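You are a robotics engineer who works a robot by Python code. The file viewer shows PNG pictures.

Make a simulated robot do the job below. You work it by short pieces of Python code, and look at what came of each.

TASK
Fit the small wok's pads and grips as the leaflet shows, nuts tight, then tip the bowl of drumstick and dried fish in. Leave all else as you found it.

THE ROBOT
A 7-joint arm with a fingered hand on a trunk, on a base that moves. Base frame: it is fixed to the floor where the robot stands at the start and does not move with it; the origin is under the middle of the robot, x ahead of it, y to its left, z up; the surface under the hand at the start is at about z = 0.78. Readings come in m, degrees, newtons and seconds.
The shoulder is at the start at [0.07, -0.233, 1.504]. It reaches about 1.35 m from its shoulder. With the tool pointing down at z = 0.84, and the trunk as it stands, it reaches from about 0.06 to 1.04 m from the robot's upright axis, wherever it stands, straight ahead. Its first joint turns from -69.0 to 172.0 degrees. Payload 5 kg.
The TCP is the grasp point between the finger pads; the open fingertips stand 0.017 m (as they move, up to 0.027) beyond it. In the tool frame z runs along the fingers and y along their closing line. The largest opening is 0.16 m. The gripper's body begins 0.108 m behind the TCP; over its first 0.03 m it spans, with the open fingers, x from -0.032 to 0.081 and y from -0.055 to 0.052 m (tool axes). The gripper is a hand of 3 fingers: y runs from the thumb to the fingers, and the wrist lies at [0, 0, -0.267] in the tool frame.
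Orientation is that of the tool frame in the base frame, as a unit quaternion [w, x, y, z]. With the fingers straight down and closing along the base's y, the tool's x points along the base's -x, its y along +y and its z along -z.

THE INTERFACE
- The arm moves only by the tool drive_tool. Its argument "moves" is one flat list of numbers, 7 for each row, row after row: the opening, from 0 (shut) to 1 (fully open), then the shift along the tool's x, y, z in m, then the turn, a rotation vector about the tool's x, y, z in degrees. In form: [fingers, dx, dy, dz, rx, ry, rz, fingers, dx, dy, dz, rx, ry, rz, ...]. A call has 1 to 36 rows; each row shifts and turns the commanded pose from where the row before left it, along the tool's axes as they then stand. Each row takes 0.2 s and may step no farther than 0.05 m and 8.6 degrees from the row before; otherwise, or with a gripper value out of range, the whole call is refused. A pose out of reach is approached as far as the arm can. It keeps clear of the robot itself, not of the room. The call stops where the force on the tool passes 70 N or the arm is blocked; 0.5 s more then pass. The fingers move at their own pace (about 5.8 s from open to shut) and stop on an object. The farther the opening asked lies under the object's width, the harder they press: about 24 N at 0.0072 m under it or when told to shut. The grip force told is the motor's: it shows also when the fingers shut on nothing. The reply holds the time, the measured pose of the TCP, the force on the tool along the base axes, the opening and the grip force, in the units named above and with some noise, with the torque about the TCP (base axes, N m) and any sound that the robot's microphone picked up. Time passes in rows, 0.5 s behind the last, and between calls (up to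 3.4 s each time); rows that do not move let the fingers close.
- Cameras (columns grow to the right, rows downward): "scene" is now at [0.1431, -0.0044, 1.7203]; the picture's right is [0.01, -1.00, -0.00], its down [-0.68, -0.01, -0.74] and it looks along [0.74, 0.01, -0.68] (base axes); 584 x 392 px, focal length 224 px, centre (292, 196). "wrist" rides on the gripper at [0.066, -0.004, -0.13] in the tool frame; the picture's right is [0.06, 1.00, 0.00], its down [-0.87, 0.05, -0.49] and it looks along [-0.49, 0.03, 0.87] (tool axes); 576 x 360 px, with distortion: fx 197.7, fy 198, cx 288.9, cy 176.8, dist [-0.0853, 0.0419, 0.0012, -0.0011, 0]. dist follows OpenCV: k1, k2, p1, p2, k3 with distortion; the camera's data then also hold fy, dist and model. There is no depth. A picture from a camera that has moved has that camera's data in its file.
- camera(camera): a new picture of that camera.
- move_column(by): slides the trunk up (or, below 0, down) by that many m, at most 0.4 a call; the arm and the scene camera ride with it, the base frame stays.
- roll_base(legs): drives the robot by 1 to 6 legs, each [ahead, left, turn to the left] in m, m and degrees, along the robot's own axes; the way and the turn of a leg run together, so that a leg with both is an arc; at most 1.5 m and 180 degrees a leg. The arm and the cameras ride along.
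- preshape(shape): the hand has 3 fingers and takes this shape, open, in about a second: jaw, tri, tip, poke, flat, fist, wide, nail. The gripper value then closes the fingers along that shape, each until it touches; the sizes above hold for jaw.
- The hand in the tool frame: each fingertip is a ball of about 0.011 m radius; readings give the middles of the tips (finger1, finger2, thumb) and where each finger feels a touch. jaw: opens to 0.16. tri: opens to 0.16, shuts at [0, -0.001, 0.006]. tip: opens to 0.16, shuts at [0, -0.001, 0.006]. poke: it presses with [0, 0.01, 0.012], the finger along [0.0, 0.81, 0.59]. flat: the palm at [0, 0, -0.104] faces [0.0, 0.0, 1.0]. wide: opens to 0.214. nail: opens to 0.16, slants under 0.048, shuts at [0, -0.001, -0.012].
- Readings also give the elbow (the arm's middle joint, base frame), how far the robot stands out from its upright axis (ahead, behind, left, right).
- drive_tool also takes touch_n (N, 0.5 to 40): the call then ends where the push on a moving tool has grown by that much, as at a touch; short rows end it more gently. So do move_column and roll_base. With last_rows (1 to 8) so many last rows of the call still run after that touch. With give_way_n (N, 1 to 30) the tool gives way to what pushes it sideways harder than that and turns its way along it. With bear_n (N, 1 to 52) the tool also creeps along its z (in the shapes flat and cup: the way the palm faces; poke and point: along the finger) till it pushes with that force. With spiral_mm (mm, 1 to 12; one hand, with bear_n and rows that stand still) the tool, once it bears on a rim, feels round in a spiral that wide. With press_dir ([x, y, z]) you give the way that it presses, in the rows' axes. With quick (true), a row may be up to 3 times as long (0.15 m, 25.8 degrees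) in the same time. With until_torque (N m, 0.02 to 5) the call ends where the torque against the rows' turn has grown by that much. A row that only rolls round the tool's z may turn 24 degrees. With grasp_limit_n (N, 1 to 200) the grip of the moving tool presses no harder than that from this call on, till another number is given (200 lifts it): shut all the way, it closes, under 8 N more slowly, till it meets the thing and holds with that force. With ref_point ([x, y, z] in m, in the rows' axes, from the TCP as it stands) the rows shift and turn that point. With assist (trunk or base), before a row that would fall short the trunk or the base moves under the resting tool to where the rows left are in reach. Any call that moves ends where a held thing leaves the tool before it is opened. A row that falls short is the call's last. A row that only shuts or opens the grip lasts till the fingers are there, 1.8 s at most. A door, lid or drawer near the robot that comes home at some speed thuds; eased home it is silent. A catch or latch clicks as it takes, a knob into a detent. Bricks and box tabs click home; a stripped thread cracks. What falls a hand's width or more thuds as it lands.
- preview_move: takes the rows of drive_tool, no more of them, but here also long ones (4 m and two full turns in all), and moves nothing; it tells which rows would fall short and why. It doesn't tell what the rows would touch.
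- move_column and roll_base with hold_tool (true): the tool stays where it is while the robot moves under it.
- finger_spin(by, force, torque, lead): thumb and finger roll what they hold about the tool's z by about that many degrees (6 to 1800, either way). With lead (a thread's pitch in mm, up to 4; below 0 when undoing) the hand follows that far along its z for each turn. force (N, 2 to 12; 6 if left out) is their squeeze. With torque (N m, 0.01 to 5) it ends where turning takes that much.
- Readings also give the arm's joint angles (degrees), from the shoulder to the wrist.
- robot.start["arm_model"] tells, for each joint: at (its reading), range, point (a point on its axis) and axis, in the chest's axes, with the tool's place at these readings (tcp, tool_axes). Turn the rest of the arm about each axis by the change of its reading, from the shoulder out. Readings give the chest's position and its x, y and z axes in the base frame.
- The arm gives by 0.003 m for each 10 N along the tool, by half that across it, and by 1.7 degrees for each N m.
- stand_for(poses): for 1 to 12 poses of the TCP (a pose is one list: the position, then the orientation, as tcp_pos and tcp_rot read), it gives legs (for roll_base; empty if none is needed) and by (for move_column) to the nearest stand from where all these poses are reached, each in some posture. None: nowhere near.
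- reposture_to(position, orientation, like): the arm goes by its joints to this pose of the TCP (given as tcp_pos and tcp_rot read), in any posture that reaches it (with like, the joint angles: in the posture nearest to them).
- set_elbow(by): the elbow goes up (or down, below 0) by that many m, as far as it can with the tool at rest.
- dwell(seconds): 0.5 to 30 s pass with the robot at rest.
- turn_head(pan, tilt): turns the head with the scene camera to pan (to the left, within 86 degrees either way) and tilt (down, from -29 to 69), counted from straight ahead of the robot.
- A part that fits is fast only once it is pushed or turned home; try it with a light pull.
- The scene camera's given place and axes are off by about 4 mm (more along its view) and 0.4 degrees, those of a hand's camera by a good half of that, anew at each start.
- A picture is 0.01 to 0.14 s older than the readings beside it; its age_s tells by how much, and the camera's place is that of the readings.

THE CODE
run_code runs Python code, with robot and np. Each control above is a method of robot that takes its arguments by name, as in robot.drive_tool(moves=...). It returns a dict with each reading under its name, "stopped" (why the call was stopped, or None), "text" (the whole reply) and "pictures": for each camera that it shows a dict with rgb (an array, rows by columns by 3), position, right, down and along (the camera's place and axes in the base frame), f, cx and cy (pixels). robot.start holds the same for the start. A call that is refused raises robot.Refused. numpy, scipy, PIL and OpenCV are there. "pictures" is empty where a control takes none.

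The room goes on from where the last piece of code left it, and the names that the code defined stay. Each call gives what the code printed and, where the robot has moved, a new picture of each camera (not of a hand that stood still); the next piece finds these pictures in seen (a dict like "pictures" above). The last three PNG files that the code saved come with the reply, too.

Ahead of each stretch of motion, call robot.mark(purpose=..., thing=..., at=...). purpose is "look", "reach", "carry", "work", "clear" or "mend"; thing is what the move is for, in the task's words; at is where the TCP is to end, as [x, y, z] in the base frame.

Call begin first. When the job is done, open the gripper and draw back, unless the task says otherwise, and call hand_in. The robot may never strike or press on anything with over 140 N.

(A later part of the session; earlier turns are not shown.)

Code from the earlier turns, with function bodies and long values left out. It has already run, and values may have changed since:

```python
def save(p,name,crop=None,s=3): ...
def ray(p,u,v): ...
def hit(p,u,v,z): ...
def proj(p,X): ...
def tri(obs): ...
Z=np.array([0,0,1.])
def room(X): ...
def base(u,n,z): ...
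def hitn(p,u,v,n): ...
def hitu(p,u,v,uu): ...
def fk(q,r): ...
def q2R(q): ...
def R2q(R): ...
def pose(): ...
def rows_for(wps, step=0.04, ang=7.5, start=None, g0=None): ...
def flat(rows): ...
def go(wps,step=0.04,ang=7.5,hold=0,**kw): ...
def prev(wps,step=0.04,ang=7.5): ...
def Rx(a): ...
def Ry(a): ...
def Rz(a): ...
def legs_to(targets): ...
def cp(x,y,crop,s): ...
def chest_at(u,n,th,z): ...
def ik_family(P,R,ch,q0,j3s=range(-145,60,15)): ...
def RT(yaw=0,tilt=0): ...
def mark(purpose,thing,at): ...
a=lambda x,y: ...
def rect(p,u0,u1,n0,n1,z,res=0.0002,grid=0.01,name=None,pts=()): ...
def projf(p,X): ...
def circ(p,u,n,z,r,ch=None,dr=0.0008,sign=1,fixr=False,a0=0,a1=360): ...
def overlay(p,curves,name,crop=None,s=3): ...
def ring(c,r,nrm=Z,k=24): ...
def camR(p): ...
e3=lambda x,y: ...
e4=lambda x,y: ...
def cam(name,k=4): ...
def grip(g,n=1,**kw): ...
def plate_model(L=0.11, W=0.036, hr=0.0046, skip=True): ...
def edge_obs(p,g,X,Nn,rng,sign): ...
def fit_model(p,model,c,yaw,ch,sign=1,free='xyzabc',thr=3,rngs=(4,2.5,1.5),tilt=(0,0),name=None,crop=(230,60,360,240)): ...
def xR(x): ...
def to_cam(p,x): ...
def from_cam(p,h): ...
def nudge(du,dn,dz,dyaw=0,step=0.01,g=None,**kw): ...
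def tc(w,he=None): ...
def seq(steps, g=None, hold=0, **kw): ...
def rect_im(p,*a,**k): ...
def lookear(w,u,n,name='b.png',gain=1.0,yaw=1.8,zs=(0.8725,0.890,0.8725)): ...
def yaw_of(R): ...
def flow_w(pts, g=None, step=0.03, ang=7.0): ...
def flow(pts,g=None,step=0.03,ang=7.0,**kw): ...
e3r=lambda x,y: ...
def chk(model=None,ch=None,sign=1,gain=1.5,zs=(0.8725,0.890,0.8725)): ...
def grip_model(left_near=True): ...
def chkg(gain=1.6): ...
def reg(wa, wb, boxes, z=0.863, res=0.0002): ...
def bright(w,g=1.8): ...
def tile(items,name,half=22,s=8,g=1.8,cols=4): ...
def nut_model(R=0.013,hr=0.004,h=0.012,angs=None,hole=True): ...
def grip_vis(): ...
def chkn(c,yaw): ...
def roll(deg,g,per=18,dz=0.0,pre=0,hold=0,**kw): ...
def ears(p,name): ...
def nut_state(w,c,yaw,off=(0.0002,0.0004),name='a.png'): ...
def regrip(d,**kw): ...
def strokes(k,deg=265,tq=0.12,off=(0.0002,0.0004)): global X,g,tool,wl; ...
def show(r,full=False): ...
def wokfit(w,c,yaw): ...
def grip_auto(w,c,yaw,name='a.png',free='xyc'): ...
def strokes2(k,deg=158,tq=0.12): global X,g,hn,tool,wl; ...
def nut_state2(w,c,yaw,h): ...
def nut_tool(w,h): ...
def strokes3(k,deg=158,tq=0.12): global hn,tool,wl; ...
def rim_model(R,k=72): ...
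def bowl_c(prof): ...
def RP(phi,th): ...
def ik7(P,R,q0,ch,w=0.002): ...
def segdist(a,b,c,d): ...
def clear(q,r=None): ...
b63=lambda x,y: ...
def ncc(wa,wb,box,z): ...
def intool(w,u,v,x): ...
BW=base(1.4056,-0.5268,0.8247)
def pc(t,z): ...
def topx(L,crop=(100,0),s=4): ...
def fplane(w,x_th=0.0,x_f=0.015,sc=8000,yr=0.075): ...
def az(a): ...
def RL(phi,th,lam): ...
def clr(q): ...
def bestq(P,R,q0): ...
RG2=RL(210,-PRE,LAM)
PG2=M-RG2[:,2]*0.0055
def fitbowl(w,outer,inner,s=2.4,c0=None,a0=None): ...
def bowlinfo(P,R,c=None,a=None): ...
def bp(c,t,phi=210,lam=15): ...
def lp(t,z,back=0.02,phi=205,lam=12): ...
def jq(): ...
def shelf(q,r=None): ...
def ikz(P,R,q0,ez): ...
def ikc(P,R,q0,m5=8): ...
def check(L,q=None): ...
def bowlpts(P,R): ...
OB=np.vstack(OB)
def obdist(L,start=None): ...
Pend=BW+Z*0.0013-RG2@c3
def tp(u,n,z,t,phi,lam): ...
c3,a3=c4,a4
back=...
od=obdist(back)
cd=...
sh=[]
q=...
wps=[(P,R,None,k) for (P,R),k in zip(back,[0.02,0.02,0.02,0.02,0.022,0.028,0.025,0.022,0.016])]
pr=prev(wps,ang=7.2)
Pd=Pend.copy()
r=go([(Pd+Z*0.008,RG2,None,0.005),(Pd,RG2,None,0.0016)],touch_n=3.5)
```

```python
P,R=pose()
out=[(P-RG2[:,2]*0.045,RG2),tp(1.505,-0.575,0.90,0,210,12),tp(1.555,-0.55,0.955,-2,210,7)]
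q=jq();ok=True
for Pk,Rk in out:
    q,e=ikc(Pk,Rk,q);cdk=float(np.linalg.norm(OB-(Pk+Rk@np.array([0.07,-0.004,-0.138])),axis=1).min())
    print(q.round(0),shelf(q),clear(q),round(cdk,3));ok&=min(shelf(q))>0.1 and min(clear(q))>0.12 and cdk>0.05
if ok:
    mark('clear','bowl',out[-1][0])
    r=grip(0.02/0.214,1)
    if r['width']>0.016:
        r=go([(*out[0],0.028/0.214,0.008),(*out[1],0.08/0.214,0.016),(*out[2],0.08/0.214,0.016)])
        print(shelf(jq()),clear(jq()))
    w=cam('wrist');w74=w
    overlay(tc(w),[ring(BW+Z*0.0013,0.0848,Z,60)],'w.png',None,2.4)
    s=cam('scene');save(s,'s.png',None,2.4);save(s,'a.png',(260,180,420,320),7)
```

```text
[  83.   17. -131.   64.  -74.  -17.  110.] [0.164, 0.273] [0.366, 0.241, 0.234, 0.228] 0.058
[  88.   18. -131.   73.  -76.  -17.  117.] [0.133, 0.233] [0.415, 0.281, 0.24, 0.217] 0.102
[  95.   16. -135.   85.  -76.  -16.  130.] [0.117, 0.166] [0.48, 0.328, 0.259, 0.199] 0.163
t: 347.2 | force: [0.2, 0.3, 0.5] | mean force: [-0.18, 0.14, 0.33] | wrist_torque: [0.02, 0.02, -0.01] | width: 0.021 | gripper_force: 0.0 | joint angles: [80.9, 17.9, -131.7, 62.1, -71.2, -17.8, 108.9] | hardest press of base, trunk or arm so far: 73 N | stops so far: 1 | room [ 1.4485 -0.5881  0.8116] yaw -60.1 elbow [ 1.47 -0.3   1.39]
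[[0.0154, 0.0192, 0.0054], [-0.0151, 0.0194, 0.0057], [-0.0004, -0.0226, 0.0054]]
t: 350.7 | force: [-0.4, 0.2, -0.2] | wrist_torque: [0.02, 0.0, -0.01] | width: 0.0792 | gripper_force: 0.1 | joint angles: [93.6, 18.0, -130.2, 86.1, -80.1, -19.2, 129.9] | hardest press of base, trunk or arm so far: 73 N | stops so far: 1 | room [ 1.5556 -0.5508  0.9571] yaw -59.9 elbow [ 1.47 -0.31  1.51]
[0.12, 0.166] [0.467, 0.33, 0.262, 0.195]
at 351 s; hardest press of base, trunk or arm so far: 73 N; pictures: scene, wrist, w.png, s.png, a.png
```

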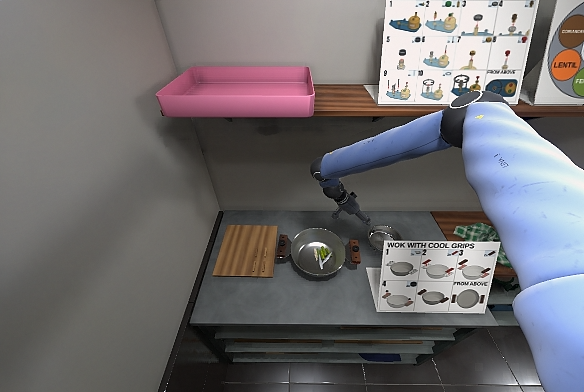

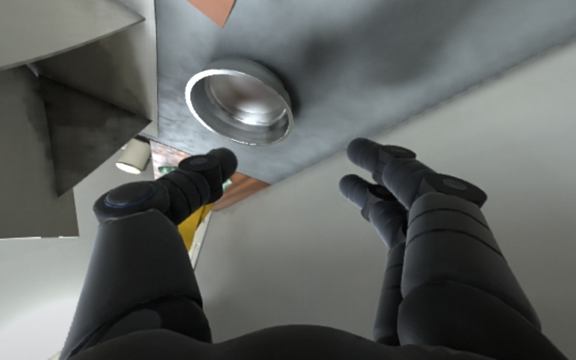

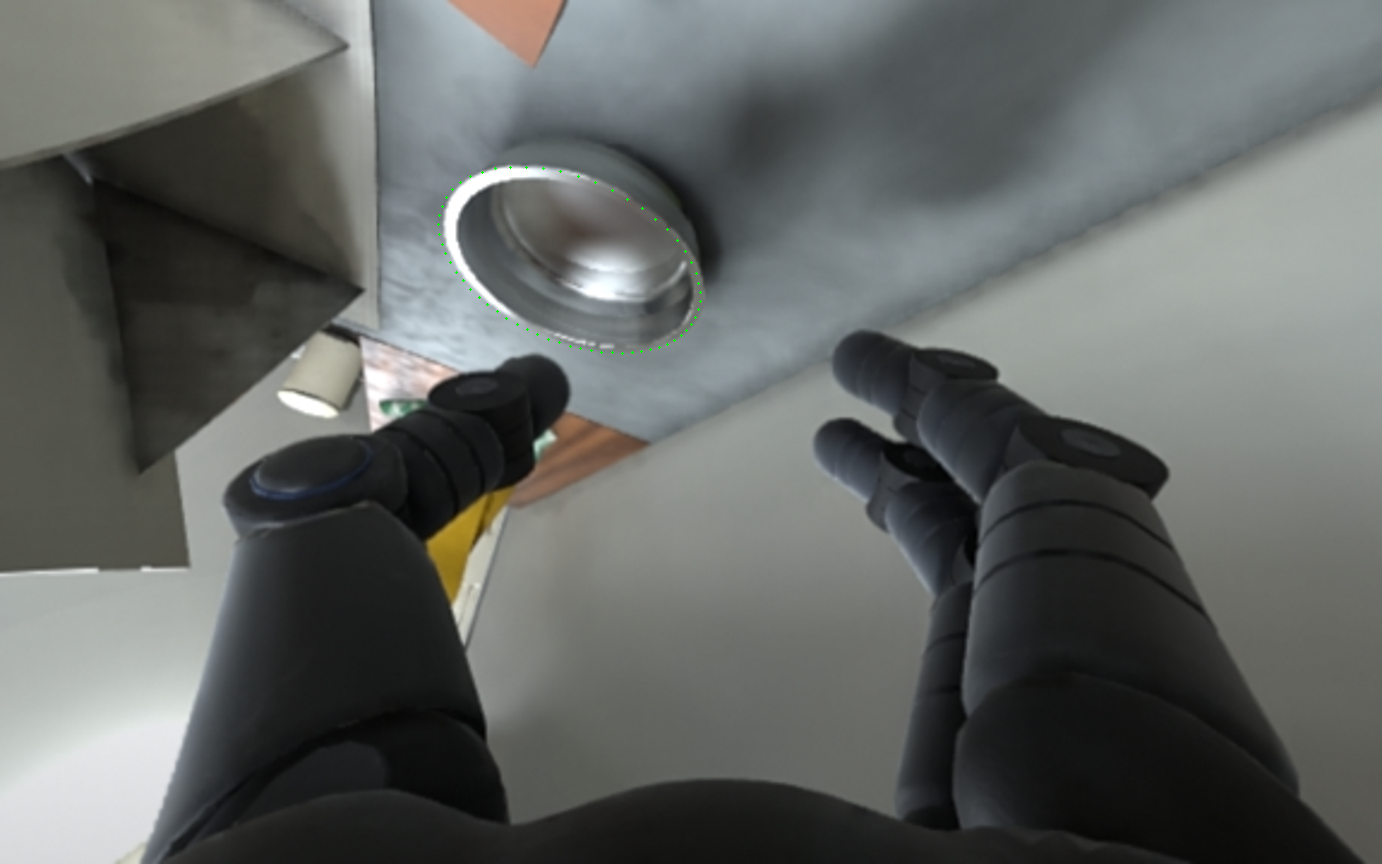

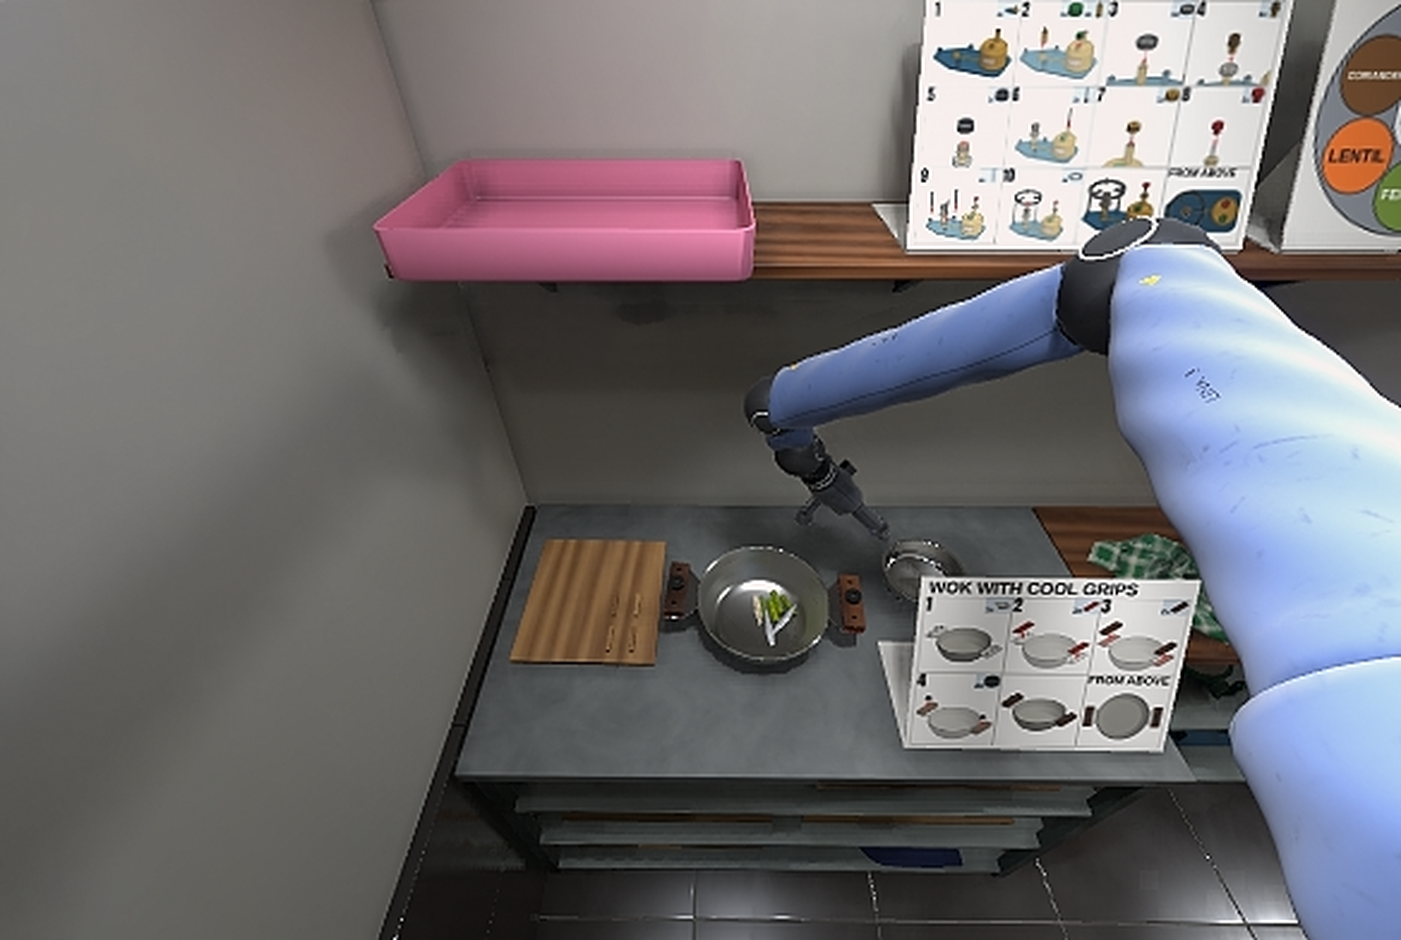

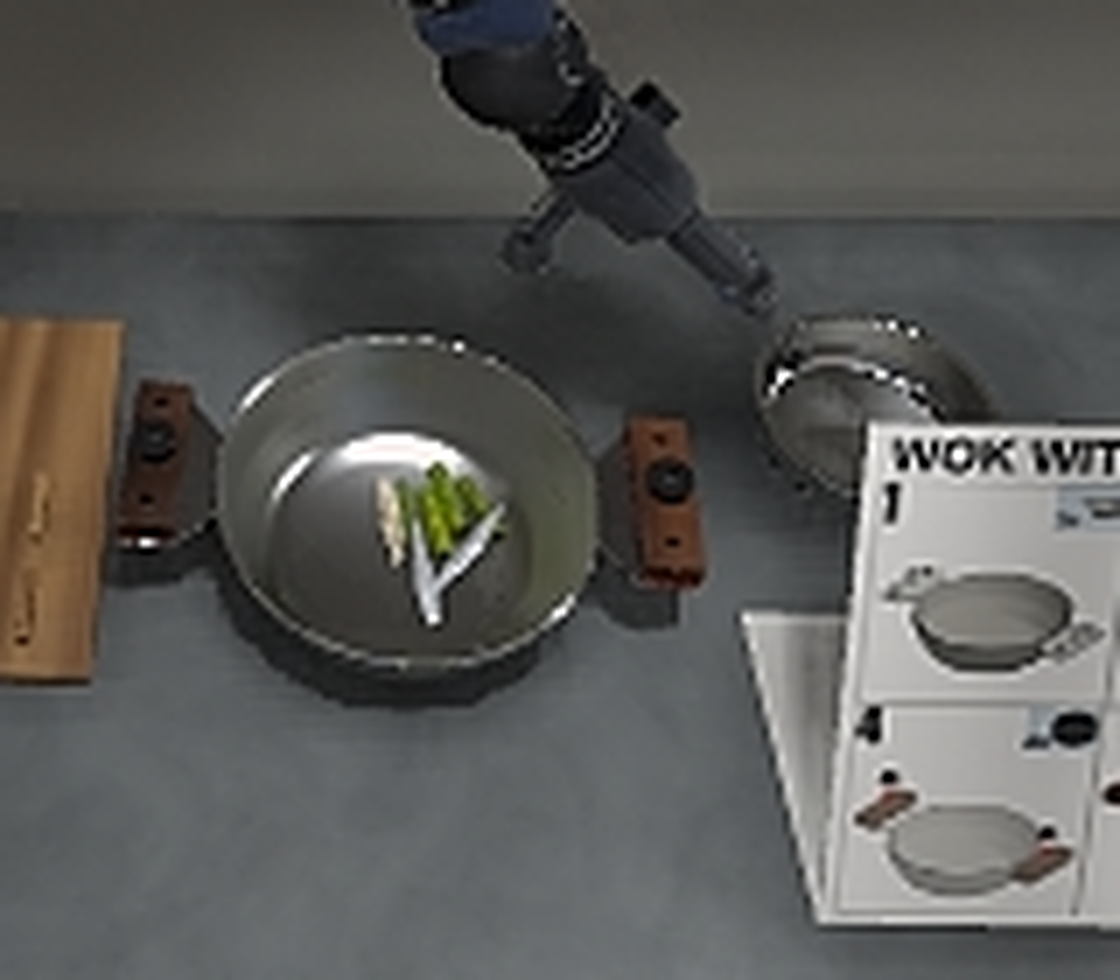

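Request:
hand_in()

```text
Handed in.
```

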